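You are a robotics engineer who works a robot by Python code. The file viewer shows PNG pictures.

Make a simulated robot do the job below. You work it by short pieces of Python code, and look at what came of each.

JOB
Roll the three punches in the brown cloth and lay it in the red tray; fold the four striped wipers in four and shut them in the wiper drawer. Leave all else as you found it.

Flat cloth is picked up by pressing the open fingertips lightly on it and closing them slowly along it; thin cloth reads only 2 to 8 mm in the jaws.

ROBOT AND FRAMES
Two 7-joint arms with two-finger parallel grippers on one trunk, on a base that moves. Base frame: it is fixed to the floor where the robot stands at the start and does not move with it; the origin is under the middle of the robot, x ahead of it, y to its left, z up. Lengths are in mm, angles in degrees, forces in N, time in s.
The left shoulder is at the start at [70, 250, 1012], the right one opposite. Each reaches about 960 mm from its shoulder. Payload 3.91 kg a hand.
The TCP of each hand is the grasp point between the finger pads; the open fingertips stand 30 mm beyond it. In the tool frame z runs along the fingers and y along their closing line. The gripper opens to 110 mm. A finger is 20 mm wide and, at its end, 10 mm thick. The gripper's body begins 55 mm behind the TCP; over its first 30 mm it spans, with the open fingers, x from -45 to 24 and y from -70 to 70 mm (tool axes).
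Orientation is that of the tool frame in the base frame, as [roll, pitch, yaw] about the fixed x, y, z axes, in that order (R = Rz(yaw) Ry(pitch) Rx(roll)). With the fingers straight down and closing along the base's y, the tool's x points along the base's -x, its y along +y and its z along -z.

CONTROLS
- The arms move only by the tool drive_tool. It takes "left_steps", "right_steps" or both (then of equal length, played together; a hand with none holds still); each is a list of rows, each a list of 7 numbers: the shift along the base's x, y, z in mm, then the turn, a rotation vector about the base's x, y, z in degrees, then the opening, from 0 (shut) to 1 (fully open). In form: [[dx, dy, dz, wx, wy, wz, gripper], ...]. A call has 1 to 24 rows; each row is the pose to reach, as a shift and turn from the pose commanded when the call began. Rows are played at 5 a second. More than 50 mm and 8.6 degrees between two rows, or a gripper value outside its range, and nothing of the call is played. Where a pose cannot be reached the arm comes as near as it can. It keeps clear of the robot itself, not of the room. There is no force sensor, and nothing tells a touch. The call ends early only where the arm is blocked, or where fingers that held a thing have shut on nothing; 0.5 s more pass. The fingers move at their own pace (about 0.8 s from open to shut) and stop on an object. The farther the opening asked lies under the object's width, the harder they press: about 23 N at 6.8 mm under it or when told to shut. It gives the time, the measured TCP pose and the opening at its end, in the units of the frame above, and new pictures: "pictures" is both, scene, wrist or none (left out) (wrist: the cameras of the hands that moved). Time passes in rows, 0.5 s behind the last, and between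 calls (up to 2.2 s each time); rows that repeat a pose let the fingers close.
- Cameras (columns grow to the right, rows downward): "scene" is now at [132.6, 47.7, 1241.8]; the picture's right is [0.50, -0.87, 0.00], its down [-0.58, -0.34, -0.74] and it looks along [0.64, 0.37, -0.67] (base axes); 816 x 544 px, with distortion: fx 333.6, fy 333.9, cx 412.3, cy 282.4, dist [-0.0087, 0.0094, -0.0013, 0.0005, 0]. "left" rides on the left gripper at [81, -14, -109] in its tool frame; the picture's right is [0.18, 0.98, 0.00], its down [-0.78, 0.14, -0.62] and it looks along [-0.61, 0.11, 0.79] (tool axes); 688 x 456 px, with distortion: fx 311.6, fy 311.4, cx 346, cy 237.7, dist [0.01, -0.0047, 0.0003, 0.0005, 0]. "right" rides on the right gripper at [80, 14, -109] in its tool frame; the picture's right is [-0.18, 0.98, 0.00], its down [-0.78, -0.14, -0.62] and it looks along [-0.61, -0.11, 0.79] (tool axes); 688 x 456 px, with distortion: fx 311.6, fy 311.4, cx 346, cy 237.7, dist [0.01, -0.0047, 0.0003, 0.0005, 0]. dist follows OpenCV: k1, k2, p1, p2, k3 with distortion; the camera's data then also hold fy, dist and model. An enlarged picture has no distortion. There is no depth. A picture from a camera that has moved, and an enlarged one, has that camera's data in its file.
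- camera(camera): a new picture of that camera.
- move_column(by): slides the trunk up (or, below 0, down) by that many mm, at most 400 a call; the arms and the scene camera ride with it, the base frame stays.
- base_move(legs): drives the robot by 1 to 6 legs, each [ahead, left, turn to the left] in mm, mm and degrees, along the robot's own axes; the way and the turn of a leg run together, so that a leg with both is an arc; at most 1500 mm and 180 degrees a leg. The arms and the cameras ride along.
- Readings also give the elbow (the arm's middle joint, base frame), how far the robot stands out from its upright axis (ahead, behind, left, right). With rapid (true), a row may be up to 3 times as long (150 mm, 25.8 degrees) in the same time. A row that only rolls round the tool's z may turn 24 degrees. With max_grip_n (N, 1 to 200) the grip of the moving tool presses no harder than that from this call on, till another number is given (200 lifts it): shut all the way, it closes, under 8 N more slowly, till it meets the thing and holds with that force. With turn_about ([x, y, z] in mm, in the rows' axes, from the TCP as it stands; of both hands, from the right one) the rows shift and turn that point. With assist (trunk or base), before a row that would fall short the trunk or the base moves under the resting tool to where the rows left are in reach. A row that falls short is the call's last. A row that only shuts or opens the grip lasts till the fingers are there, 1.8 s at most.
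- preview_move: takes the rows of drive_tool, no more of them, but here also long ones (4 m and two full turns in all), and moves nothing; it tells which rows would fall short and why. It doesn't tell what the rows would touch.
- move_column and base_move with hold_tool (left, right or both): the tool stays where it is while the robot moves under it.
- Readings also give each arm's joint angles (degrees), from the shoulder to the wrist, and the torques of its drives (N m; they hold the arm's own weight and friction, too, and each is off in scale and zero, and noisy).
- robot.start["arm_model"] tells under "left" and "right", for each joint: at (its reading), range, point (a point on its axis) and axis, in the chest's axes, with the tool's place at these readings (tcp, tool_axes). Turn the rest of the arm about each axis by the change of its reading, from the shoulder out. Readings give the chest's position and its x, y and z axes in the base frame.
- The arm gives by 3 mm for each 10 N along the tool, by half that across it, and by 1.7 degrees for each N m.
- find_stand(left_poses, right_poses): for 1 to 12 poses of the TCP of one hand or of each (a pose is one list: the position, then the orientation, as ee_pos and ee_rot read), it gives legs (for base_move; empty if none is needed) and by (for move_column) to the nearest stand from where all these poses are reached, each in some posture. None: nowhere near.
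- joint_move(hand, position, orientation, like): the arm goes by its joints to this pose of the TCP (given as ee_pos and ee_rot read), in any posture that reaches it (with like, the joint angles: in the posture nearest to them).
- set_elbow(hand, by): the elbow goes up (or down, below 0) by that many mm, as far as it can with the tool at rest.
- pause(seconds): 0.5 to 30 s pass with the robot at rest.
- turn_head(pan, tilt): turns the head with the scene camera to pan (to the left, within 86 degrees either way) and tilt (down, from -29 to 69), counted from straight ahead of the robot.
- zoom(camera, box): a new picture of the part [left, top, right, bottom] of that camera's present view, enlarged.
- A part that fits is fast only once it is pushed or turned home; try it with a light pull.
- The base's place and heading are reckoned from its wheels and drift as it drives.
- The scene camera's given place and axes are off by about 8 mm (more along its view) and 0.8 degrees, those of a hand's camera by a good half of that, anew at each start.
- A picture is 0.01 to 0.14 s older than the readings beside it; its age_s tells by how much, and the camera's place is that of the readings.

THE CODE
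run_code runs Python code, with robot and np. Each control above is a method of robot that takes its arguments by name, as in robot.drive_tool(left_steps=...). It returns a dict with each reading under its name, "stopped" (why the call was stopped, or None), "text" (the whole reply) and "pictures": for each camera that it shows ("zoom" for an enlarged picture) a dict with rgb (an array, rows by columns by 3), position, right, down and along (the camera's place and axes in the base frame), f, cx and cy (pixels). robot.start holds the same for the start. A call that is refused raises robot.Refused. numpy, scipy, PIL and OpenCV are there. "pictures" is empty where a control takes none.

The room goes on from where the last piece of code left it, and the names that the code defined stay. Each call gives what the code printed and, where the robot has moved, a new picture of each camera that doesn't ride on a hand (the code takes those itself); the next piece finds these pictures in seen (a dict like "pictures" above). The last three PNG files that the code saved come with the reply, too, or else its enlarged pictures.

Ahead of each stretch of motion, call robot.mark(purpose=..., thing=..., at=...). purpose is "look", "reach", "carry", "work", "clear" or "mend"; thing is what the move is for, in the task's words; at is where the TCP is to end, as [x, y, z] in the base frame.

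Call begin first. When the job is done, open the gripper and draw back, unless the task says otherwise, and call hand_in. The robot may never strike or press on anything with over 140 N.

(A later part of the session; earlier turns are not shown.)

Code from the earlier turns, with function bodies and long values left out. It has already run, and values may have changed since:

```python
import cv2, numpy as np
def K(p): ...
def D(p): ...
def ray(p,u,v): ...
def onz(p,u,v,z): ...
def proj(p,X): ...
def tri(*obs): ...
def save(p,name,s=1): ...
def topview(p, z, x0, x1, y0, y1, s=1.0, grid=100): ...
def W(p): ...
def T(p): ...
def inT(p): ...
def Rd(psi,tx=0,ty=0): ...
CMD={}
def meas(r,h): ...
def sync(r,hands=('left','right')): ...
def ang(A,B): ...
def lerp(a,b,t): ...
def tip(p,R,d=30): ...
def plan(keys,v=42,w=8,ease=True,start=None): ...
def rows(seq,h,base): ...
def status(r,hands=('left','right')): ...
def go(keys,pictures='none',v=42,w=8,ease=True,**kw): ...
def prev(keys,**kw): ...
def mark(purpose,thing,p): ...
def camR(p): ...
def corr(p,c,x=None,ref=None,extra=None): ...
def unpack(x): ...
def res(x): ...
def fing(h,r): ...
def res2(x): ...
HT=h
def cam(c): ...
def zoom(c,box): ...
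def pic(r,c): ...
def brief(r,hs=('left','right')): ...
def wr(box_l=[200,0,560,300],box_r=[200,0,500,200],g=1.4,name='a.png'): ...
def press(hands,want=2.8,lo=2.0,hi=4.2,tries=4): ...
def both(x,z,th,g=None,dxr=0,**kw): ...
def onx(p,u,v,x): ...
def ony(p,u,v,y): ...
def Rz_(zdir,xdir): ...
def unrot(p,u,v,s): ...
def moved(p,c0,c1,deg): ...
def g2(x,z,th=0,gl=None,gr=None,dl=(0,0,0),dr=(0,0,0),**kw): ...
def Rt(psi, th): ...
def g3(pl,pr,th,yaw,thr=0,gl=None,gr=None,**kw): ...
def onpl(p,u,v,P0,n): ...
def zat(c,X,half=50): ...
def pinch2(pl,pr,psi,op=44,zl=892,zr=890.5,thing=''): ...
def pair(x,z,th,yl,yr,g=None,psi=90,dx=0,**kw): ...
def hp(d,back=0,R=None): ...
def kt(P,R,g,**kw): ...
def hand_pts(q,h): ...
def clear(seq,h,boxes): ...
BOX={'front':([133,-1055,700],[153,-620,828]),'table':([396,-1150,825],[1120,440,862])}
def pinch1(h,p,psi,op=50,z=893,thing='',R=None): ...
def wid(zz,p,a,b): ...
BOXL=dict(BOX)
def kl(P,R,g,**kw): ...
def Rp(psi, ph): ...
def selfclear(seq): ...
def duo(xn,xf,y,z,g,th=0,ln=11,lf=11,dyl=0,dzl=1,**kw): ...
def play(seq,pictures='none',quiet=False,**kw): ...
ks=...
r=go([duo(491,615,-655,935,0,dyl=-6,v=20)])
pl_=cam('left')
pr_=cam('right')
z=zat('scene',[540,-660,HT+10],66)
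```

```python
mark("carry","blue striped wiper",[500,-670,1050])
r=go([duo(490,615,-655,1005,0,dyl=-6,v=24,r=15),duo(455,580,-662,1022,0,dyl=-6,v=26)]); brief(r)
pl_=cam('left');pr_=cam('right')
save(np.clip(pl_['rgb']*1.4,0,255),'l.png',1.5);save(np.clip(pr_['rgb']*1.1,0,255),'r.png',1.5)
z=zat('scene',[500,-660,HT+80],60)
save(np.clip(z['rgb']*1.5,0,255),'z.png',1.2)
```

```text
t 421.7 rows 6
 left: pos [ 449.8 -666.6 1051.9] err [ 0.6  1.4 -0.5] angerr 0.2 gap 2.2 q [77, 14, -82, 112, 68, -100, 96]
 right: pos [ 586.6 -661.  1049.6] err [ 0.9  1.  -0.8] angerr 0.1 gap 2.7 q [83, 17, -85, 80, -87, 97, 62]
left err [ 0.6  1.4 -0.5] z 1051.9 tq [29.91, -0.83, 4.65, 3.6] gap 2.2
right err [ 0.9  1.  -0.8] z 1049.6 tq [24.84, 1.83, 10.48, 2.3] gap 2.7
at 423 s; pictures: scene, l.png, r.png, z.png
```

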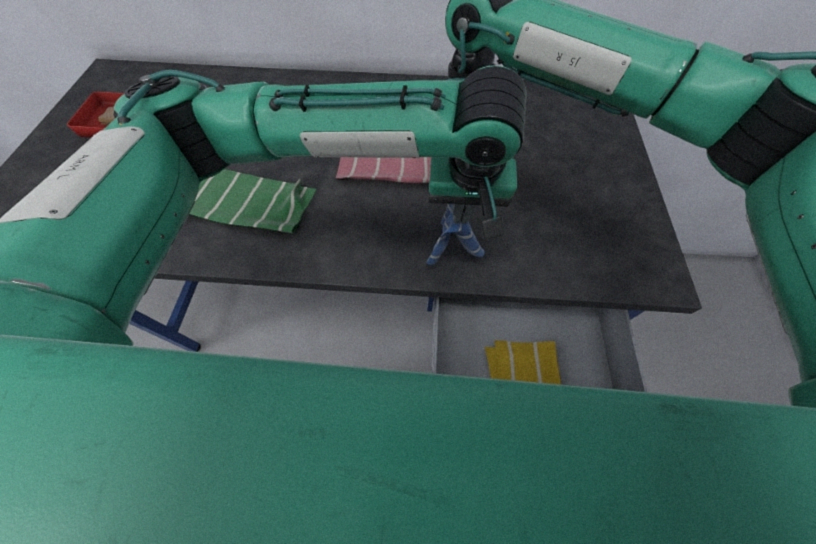

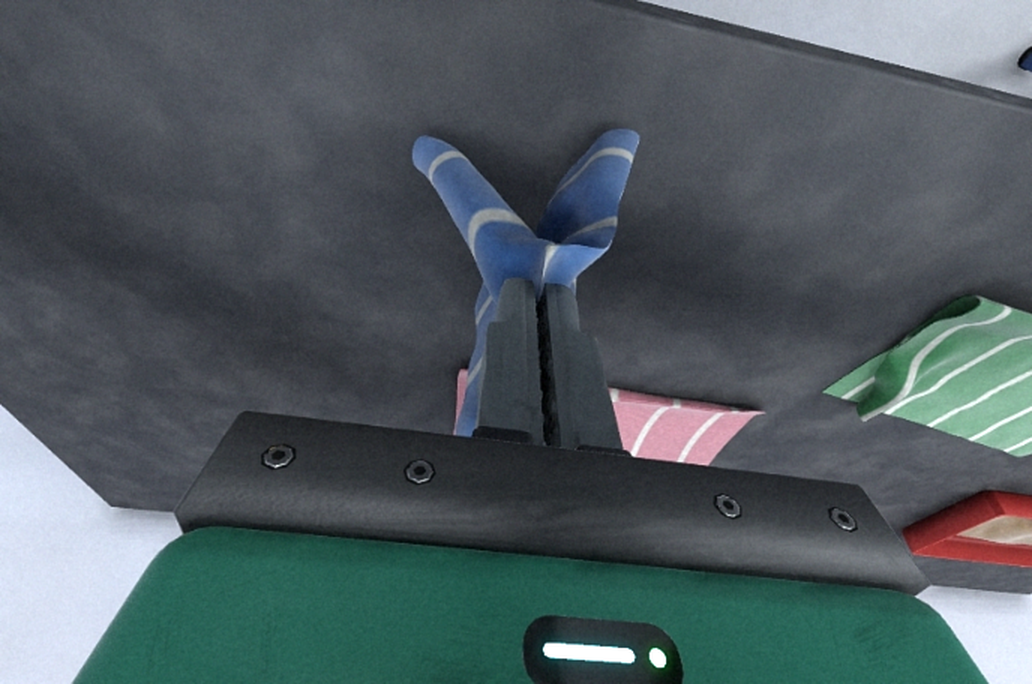

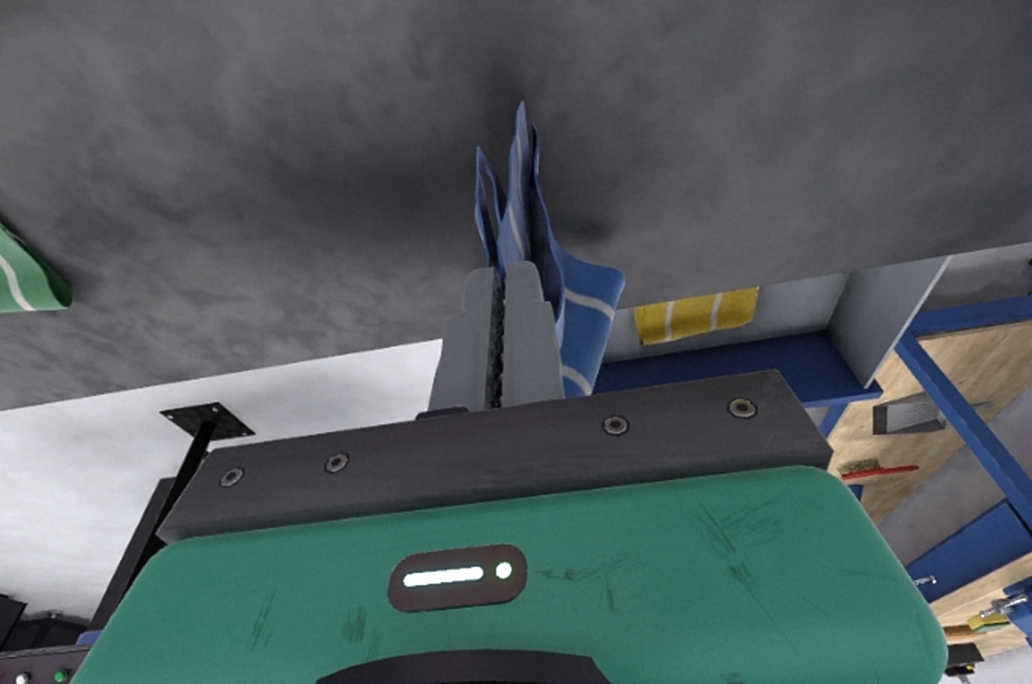

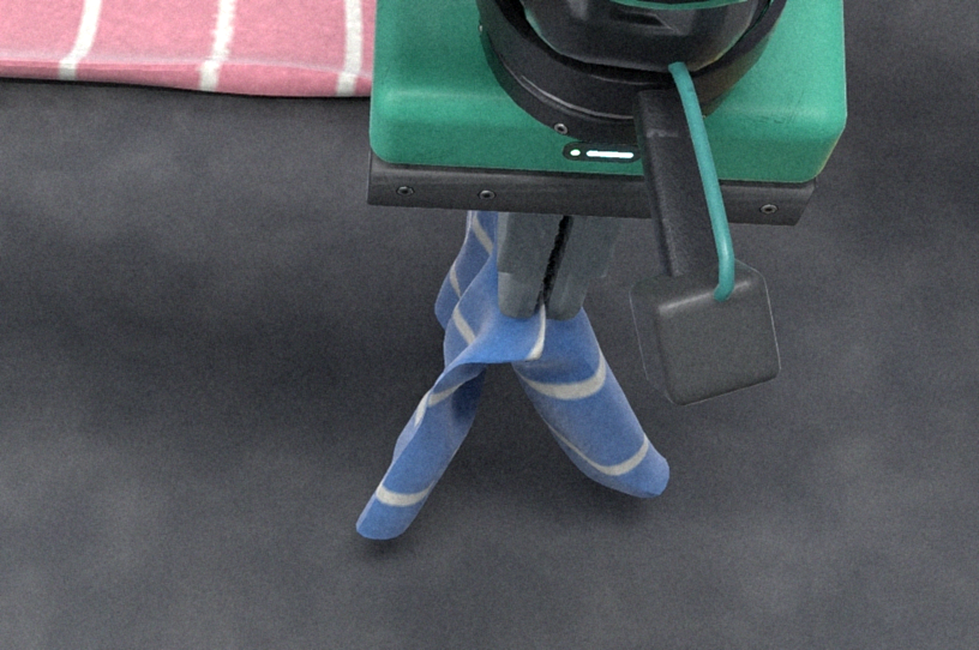

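```python
try:
    print('L end',tri((pl_,625/1.5,133/1.5),(z,375/1.2,532/1.2)))
    print('R end',tri((pl_,425/1.5,140/1.5),(z,655/1.2,488/1.2)))
except Exception as e: print(e)
for sgn,y0 in((-1,-705),(1,-960)):
    D_=lambda xf,y,z_,th,**kw:duo(xf-125,xf,y,z_,0,th=th*sgn,dyl=-6,**kw)
    ks=[D_(368,y0,1015,0,r=50),D_(345,y0,880,18,r=20),D_(343,y0+sgn*15,856,22,r=15,v=25),D_(343,y0+sgn*110,822,22,r=30,v=25),
        D_(343,y0+sgn*185,763,15,ln=18,lf=4,v=25)]
    sq=plan(ks); print(sgn,selfclear(sq),clear(sq,'left',BOXL),clear(sq,'right',BOX)); prev(ks)
```

```text
L end (array([ 443.4, -622.4,  894.1]), [0.41710076525027556, 0.4171007652504019])
R end (array([ 462.5, -722. ,  904.4]), [0.5597950619027817, 0.559795061902695])
-1 28.4 {'front': (11.6, 17), 'table': (141.4, 15), 'lwall': (82.5, 9), 'rwall': (55.2, 17), 'floor': (48.4, 17)} {'front': (132.0, 17), 'table': (4.1, 17), 'lwall': (81.9, 9), 'rwall': (53.7, 17), 'floor': (48.7, 17)}
18 rows: left hand would fall short: row 6, 7, 8, 9, 10, 11, 12, 13, 14, 15, 16, 17, 18 (row 6: the arm would meet the robot's body; short by 26.0 mm and 2.0 degrees; no clear posture reaches the last pose from here; it does with the base -141.0 mm ahead and -141.0 to the left; with assist the robot looks for a place from which the rows are in reach)
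1 28.4 {'front': (11.6, 21), 'table': (141.4, 19), 'lwall': (43.6, 21), 'rwall': (90.5, 12), 'floor': (48.4, 21)} {'front': (132.0, 21), 'table': (11.3, 21), 'lwall': (44.1, 21), 'rwall': (88.4, 12), 'floor': (48.7, 21)}
22 rows: left hand would fall short: row 8, 9, 10, 11, 12, 13, 14 (row 8: joint 2 at its end (1 is at the shoulder); short by 29.0 mm and 0.0 degrees; another posture of the arm reaches the last pose; with assist the robot looks for a place from which the rows are in reach)
at 423 s; pictures: scene
```

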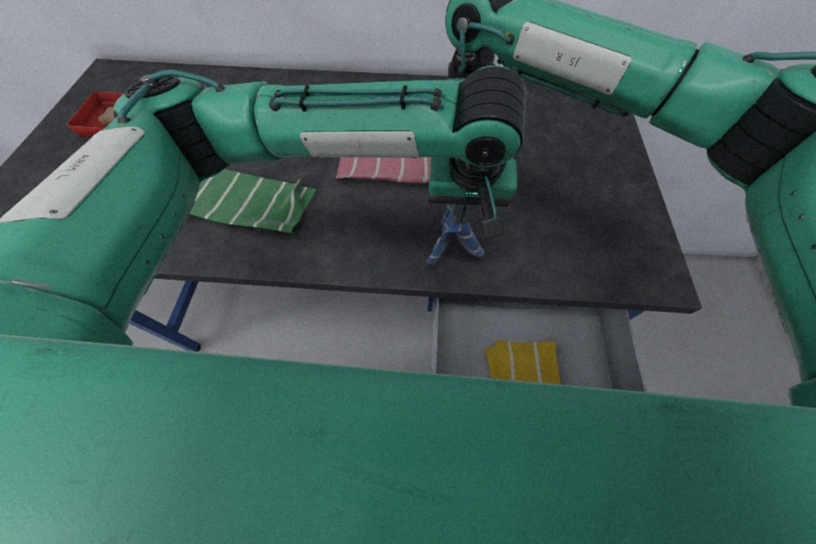

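```python
def laykeys(sgn,y0,dx=0,dy=0,xf=343,sp=125,zs=0):
    D_=lambda xf_,y,z_,th,**kw:duo(xf_-sp+dx,xf_+dx,y+dy,z_,0,th=th*sgn,dyl=-6,**kw)
    return [D_(xf+22,y0,1015,0,r=50),D_(xf+2,y0,884+zs,18,r=20),D_(xf,y0+sgn*15,858+zs,22,r=15,v=25),D_(xf,y0+sgn*110,824+zs,22,r=30,v=25),
        D_(xf,y0+sgn*185,763,15,ln=18,lf=4,v=25)]
for dx,dy in((60,200),(100,200),(100,120),(130,120),(130,60),(160,0)):
    print(dx,dy,end=' '); prev(laykeys(1,-960,dx,dy))
```

```text
60 200 17 rows: every row is in reach
100 200 17 rows: every row is in reach
100 120 18 rows: every row is in reach
130 120 18 rows: every row is in reach
130 60 19 rows: every row is in reach
160 0 20 rows: left hand would fall short: row 7, 8, 9 (row 7: joint 2 at its end (1 is at the shoulder); short by 11.0 mm and 0.0 degrees; another posture of the arm reaches the last pose; with assist the robot looks for a place from which the rows are in reach)
at 423 s; pictures: scene
```

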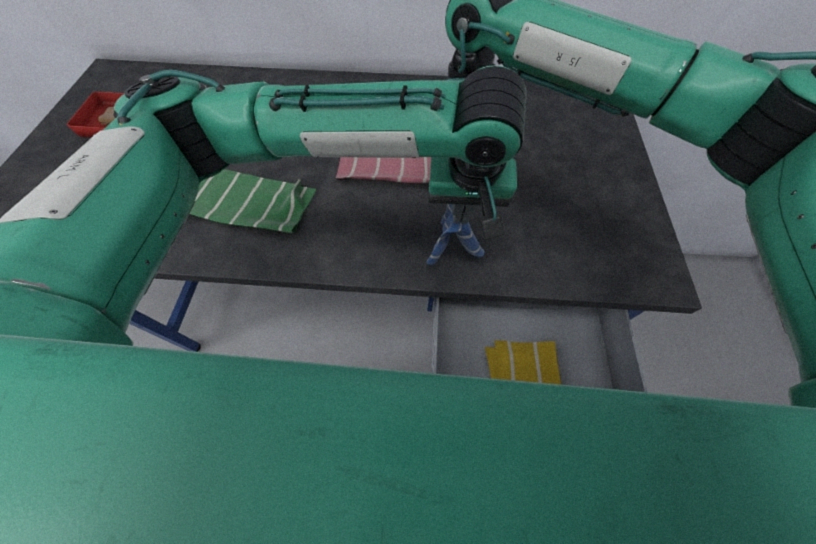

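```python
mark("carry","blue striped wiper",[390,-812,1050])
r=robot.base_move(legs=[[-130,-150,0]]); LAST=r; sync(r); print(r['stopped'],r['robot x, y, heading'],T(np.array([*r['robot x, y, heading'][:2],0])))
print(CMD['left'][0],CMD['right'][0]); 
pl_=cam('left');pr_=cam('right')
save(np.clip(topview(pl_,828,60,300,-1080,-600,2,20)*1.3,0,255),'t.png',1)
save(np.clip(topview(pr_,HT,340,500,-1180,-600,2,20)*1.3,0,255),'t2.png',1)
save(np.clip(pl_['rgb']*1.3,0,255),'l.png',1.5)
```

```text
None [44.8, 261.5, 13.2] [-158.3 -767.3    0. ]
[ 317.3 -814.6 1051.5] [ 454.4 -808.5 1049.3]
at 427 s; pictures: scene, t.png, t2.png, l.png
```

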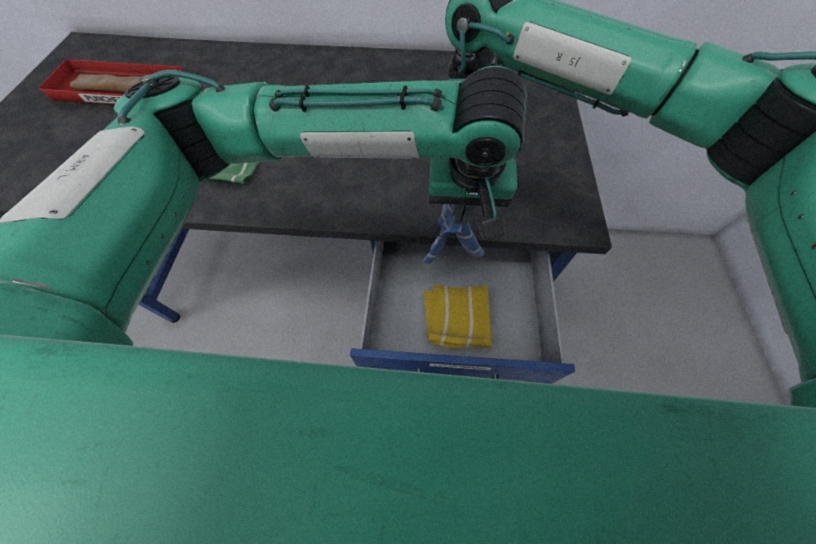

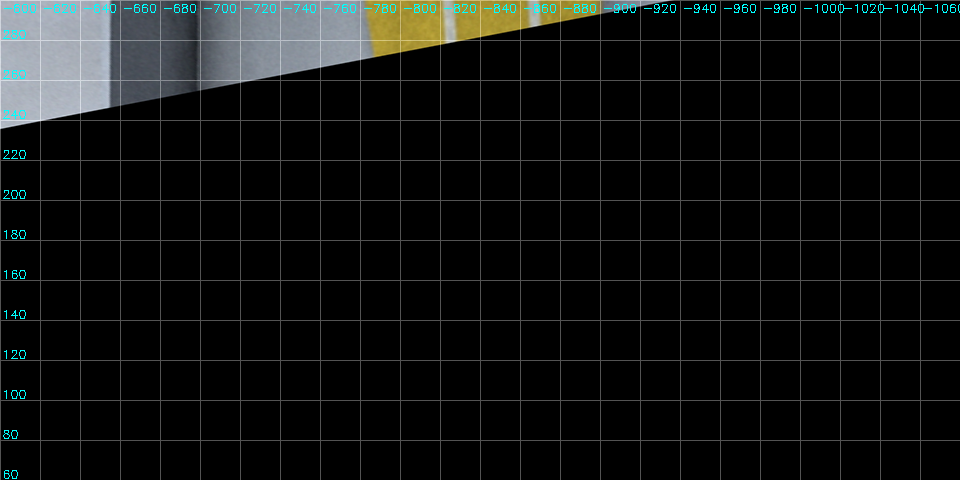

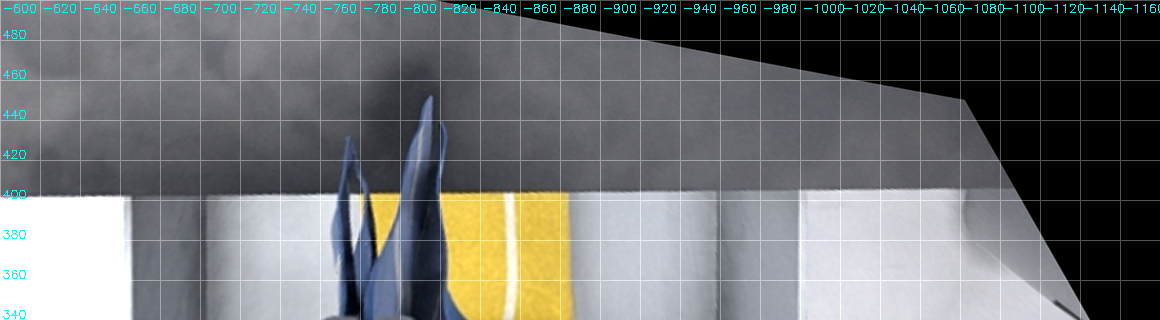

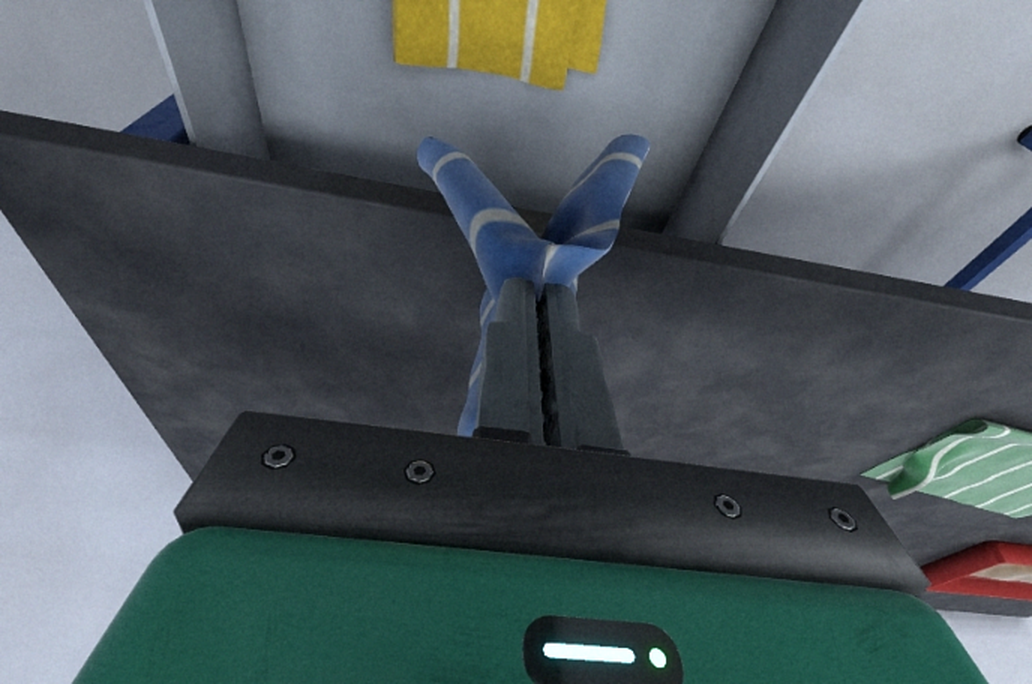

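```python
z=zat('scene',[270,-840,720],45); save(np.clip(z['rgb']*1.5,0,255),'z.png',1.2)
z2=zat('scene',[270,-840,790],100)
save(np.clip(np.vstack([topview(z2,HT,370,430,-1080,-600,2,20),topview(z2,828,100,200,-1080,-600,2,20),topview(z2,714,170,400,-1080,-600,2,20)])*1.5,0,255),'t.png',1.1)
save(np.clip(topview(pl_,HT,370,430,-1080,-600,2,20)*1.5,0,255),'t2.png',1.1)
```

```text
at 428 s; pictures: z.png, t.png, t2.png
```

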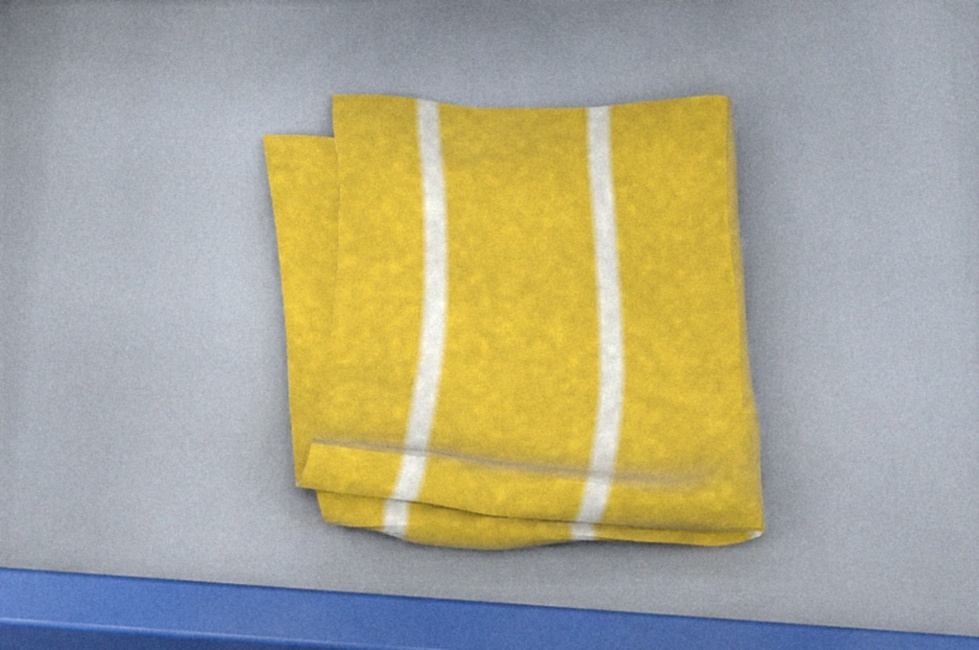

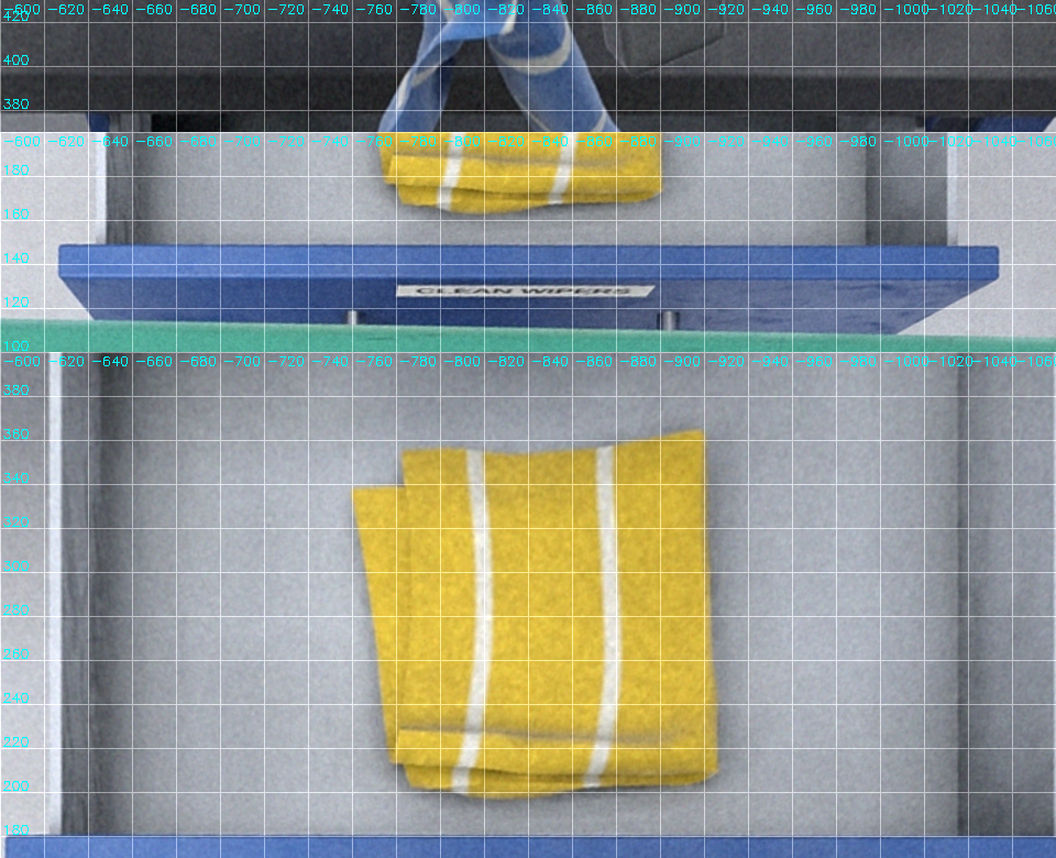

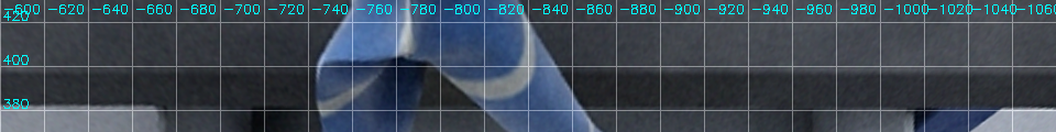

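```python
ks=laykeys(1,-955,xf=346,sp=126,zs=4)
ks[-1]=duo(220,346,-768,762,0,th=15,dyl=-6,ln=18,lf=4,v=25)
sq=plan(ks); print(selfclear(sq),clear(sq,'left',BOXL),clear(sq,'right',BOX)); prev(ks)
mark("carry","blue striped wiper",[283,-762,790])
r=go(ks); brief(r)
pl_=cam('left');pr_=cam('right')
save(np.clip(pl_['rgb']*1.4,0,255),'l.png',1.5);save(np.clip(pr_['rgb']*1.2,0,255),'r.png',1.5)
z=zat('scene',[270,-840,740],55); save(np.clip(z['rgb']*1.5,0,255),'z.png',1.2)
```

```text
29.0 {'front': (13.4, 16), 'table': (140.3, 14), 'lwall': (36.7, 16), 'rwall': (98.3, 7), 'floor': (47.4, 16)} {'front': (134.7, 16), 'table': (10.3, 16), 'lwall': (37.0, 16), 'rwall': (96.3, 7), 'floor': (47.7, 16)}
17 rows: every row is in reach
t 432.7 rows 17
 left: pos [ 210.6 -765.7  791.2] err [-0.1  0.9  0.6] angerr 0.2 gap 2.2 q [54, 26, -108, 118, 22, -70, 111]
 right: pos [ 348.2 -760.8  790.8] err [ 0.1 -0.6  0.9] angerr 0.2 gap 2.7 q [64, 6, -101, 79, -113, 88, 78]
left err [-0.1  0.9  0.6] z 791.2 tq [21.34, 0.72, 2.23, 8.12] gap 2.2
right err [ 0.1 -0.6  0.9] z 790.8 tq [21.08, -0.84, 9.49, 3.96] gap 2.7
at 433 s; pictures: scene, l.png, r.png, z.png
```

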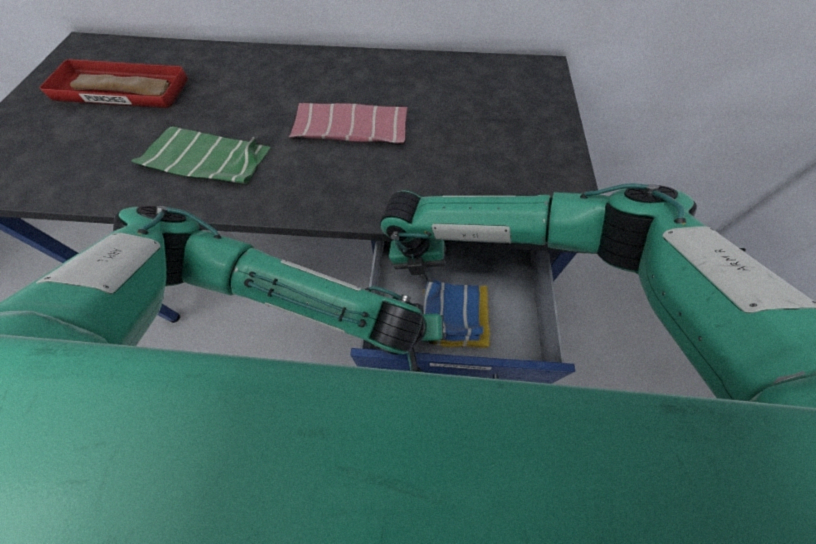

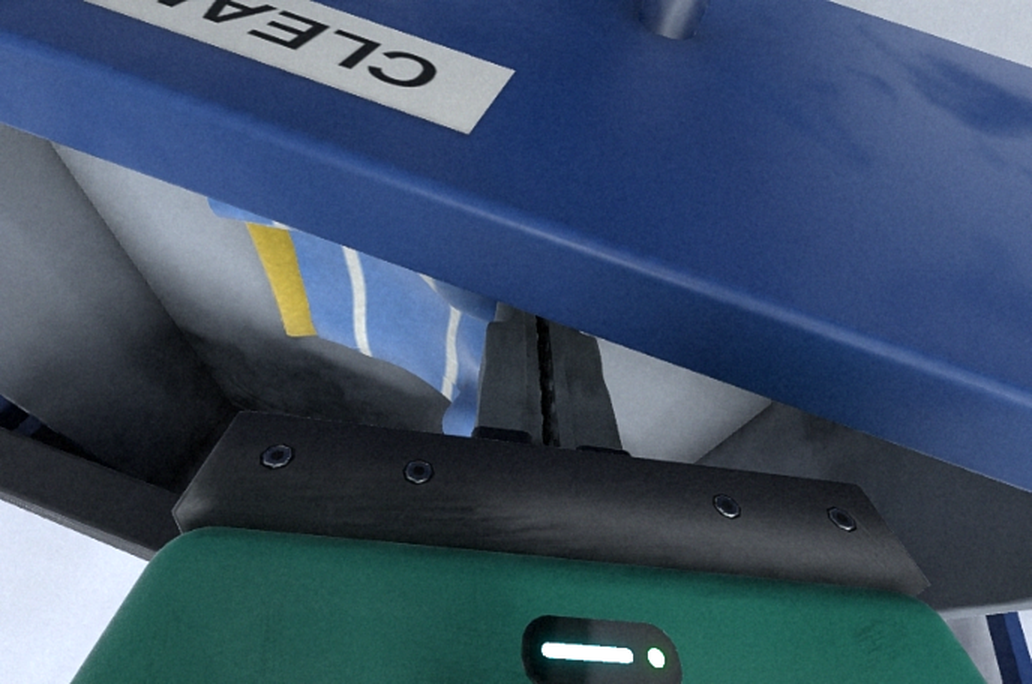

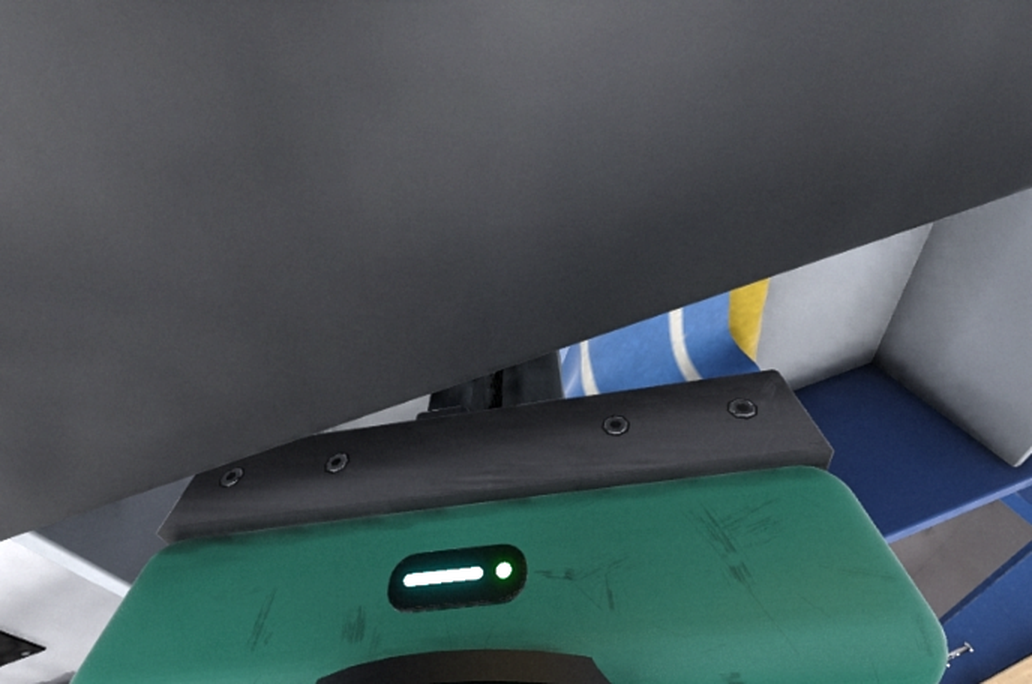

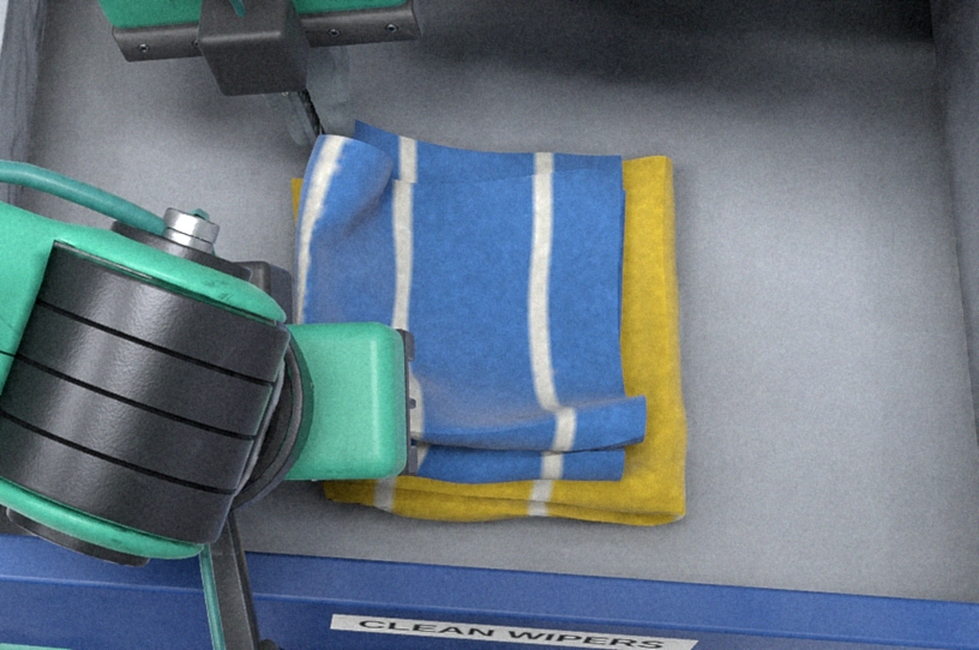

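```python
ks=[duo(220,346,-766,762,14,th=15,dyl=-6,ln=18,lf=4,gv=8),duo(220,347,-738,770,18,th=9,dyl=-6,ln=17,lf=5,v=14,r=10),
    duo(228,352,-735,850,24,th=2,dyl=-6,ln=13,lf=9,v=32,r=40),duo(300,428,-740,950,46,dyl=-6)]
sq=plan(ks); print(selfclear(sq),clear(sq,'left',BOXL),clear(sq,'right',BOX)); prev(ks)
mark("clear","blue striped wiper",[364,-740,980])
r=go(ks); brief(r)
pl_=cam('left');pr_=cam('right')
save(np.clip(pr_['rgb']*1.2,0,255),'r.png',1.5)
z=zat('scene',[270,-840,740],55); save(np.clip(z['rgb']*1.5,0,255),'z.png',1.2)
z=zat('scene',[620,-250,HT],50); save(np.clip(z['rgb']*1.5,0,255),'z2.png',1.2)
```

```text
28.5 {'front': (13.4, 1), 'table': (123.0, 8), 'lwall': (25.2, 3), 'rwall': (219.9, 0), 'floor': (45.8, 1)} {'front': (134.7, 1), 'table': (10.3, 0), 'lwall': (29.2, 3), 'rwall': (222.8, 0), 'floor': (46.1, 1)}
10 rows: every row is in reach
t 435.7 rows 10
 left: pos [ 293.4 -745.   981. ] err [-0.9  1.   0.6] angerr 0.4 gap 45.9 q [76, 25, -93, 121, 63, -90, 98]
 right: pos [ 434.1 -739.9  979.2] err [0.4 0.1 0.8] angerr 0.2 gap 46.3 q [76, 9, -84, 76, -95, 94, 66]
left err [-0.9  1.   0.6] z 981.0 tq [27.86, 0.87, 3.8, 4.28] gap 45.9
right err [0.4 0.1 0.8] z 979.2 tq [23.76, 0.12, 10.14, 3.38] gap 46.3
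at 436 s; pictures: scene, r.png, z.png, z2.png
```

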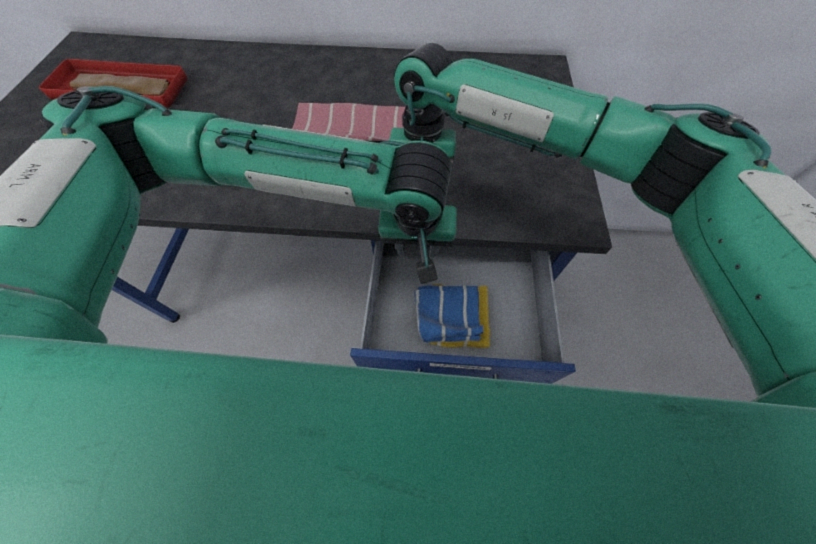

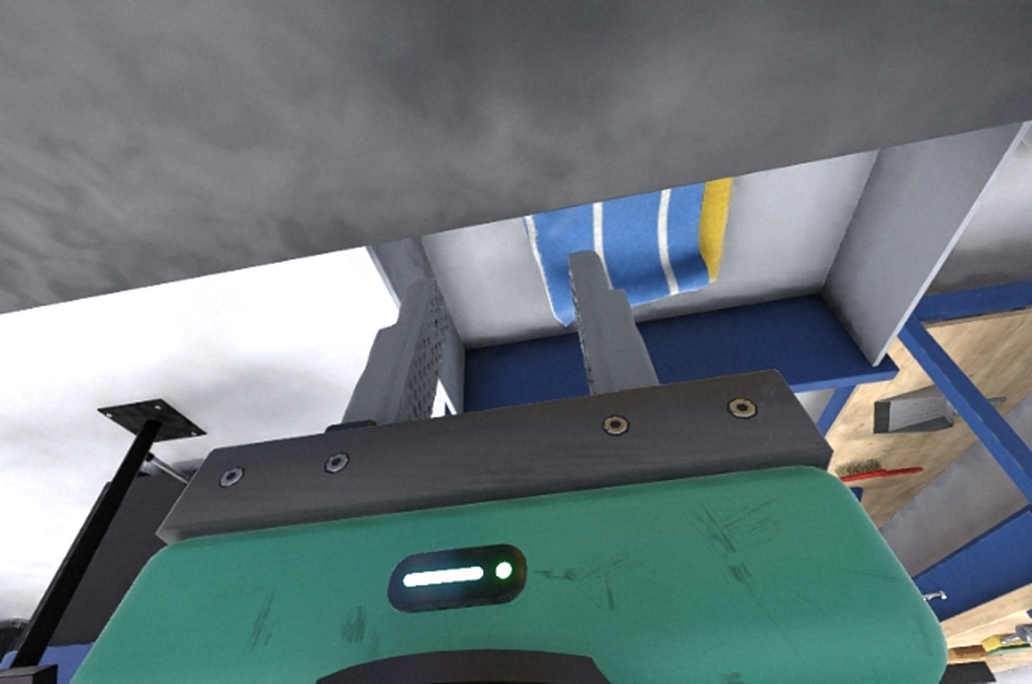

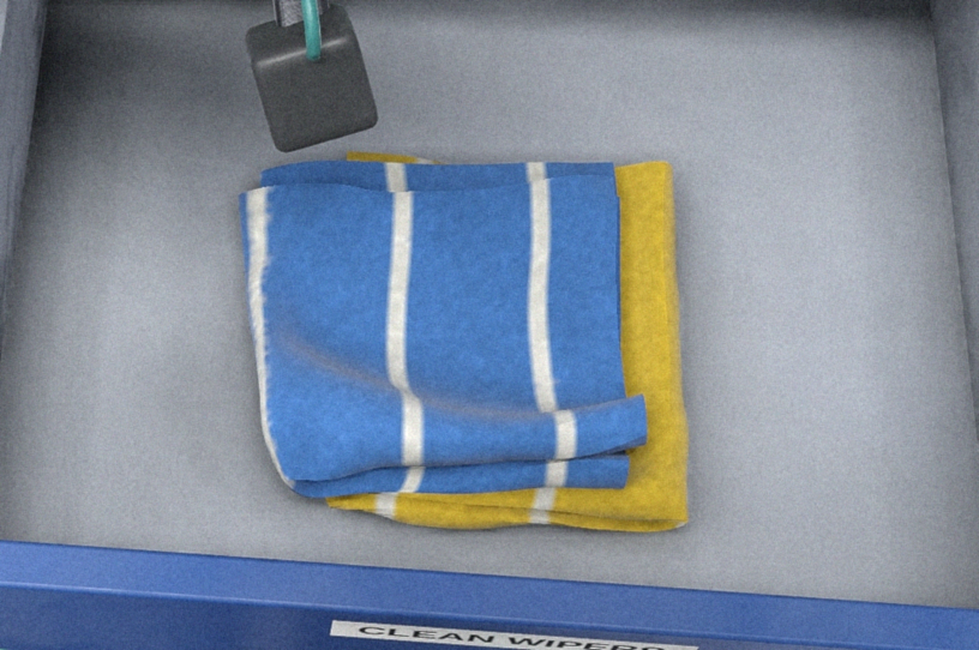

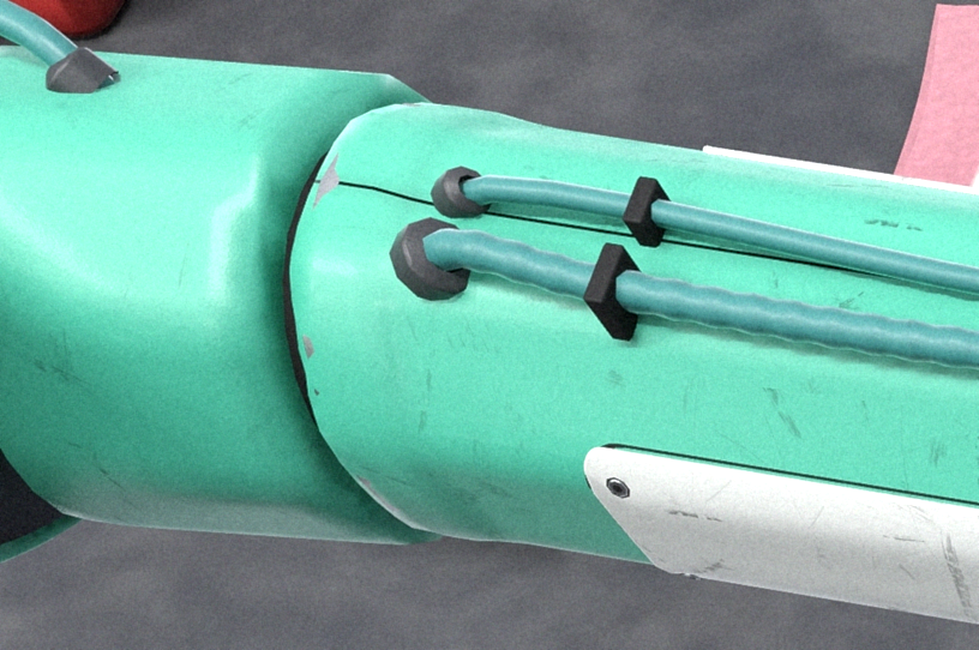

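```python
def basepos(): 
    b=LAST['robot x, y, heading']; return T(np.array([b[0],b[1],0.]))[:2],b[2]
def baseto(x,y,**kw):
    global LAST
    p,hd=basepos(); d=np.array([x,y])-p; a=np.radians(hd-14.5)
    leg=[float(d[0]*np.cos(a)+d[1]*np.sin(a)),float(-d[0]*np.sin(a)+d[1]*np.cos(a)),0]
    r=robot.base_move(legs=[leg],**kw); LAST=r; sync(r); print('base',r['stopped'],basepos(),CMD['left'][0],CMD['right'][0]); return r
mark("reach","pink striped wiper",[760,-535,895])
r=baseto(100,-480)
ks=[duo(694,818,-535,935,46,dyl=-6)]
prev(ks+[duo(696,820,-535,863,46,dyl=-6)])
```

```text
base None (array([  95.6, -479.4]), 12.9) [ 544.8 -461.3  981.7] [ 684.5 -456.5  980.3]
7 rows: every row is in reach
at 438 s; pictures: scene
```

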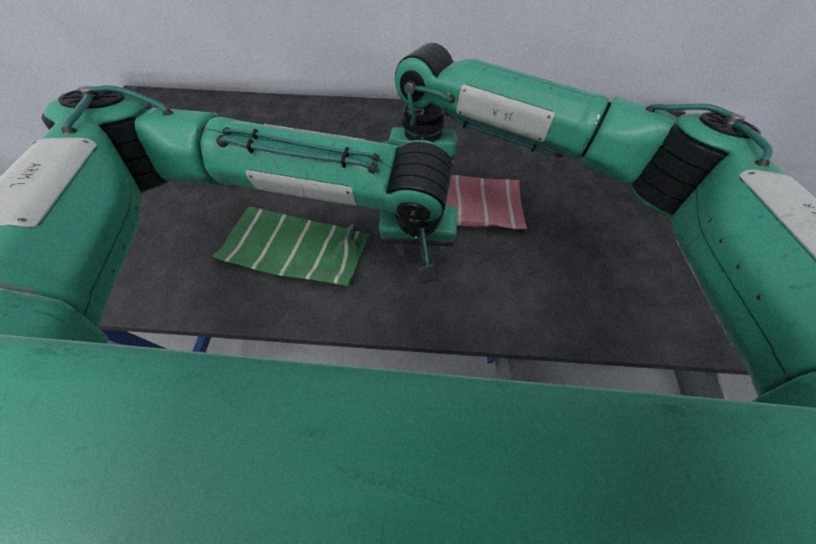

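```python
r=go(ks)
pl_=cam('left');pr_=cam('right')
save(np.clip(np.vstack([topview(pr_,HT+3,750,870,-720,-360,2.5,20)*1.0,topview(pl_,HT+5,650,810,-720,-360,2.5,20)*1.2]),0,255),'t.png',1.2)
z=zoom('right',[190,40,490,220]); save(z,'z.png',1.2)
z=zat('scene',[610,-270,HT],36); save(np.clip(z['rgb']*1.5,0,255),'z2.png',1.2)
```

```text
t 439.7 rows 5
 left: pos [ 688.3 -540.4  964.7] err [ 0.1  0.6 -0.7] angerr 0.1 gap 45.9 q [77, 11, -90, 88, 66, -84, 80]
 right: pos [ 824.7 -533.9  962.6] err [ 1.   1.1 -0.8] angerr 0.3 gap 46.3 q [78, 3, -85, 41, -95, 93, 37]
at 440 s; pictures: scene, t.png, z.png, z2.png
```

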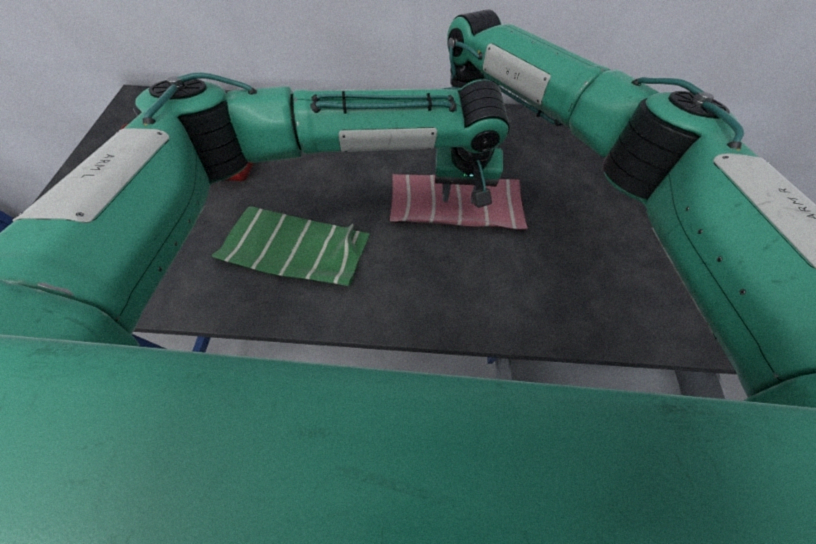

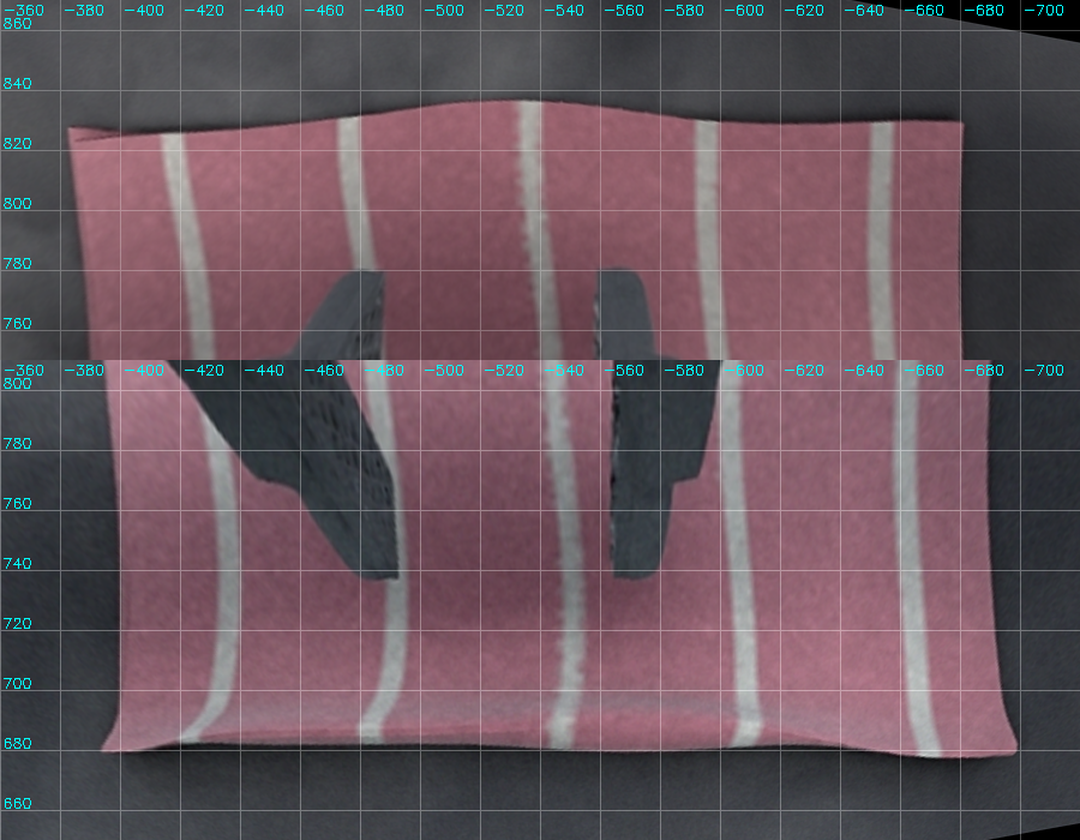

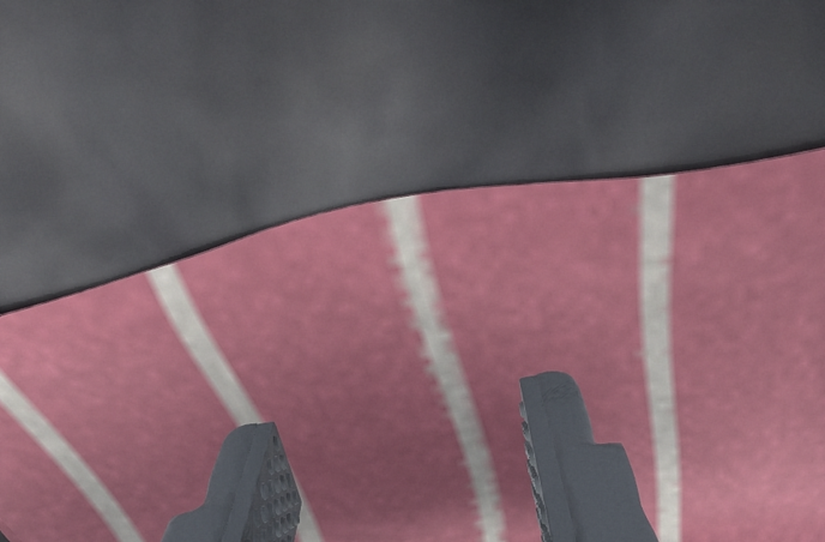

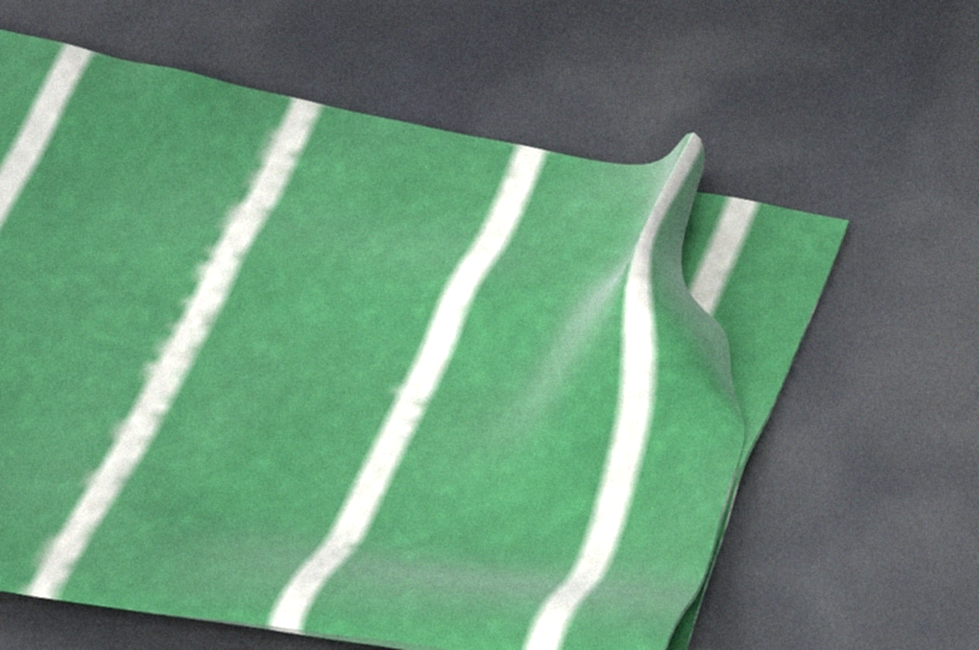

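```python
Rl=Rp(180,11);Rr=Rp(0,11)
hov=(tip([832,-533,900],Rr),Rr,46)
mark("reach","pink striped wiper",tip([704,-547,865],Rl))
ks=[dict(left=(tip([704,-547,880],Rl),Rl,46),right=hov,v=24),dict(left=(tip([704,-547,864.5],Rl),Rl,46),v=8)]
print(selfclear(plan(ks))); prev(ks)
r=go(ks,quiet=True); press(['left'],3.3,2.2,5)
mark("work","pink striped wiper",tip([686,-547,875],Rl))
r=go([dict(left=(None,None,0),gv=5.5)],ease=False,quiet=True);brief(r,['left'])
r=go([dict(left=(tip([702,-547,873],Rl),Rl,0),v=8,r=4),dict(left=(tip([685,-547,875],Rl),Rl,0),v=8)],quiet=True);brief(r,['left'])
pl_=cam('left');pr_=cam('right')
save(np.clip(topview(pr_,HT+3,740,870,-720,-360,2.5,20)*1.0,0,255),'t.png',1.2)
save(np.clip(pl_['rgb']*1.2,0,255),'l.png',1.5);save(np.clip(pr_['rgb']*1.0,0,255),'r.png',1.5)
```

```text
28.6
6 rows: every row is in reach
left err [1.3 0.5 3.2] z 897.1 tq [27.37, -1.48, 2.35, 3.36] gap 45.8
left err [ 1.4 -0.3  3.1] z 897.0 tq [28.33, -0.07, 1.96, 3.35] gap 2.2
left err [ 0.9  0.4 -0.5] z 903.9 tq [33.99, -0.51, 4.52, 4.06] gap 2.1
at 446 s; pictures: scene, t.png, l.png, r.png
```

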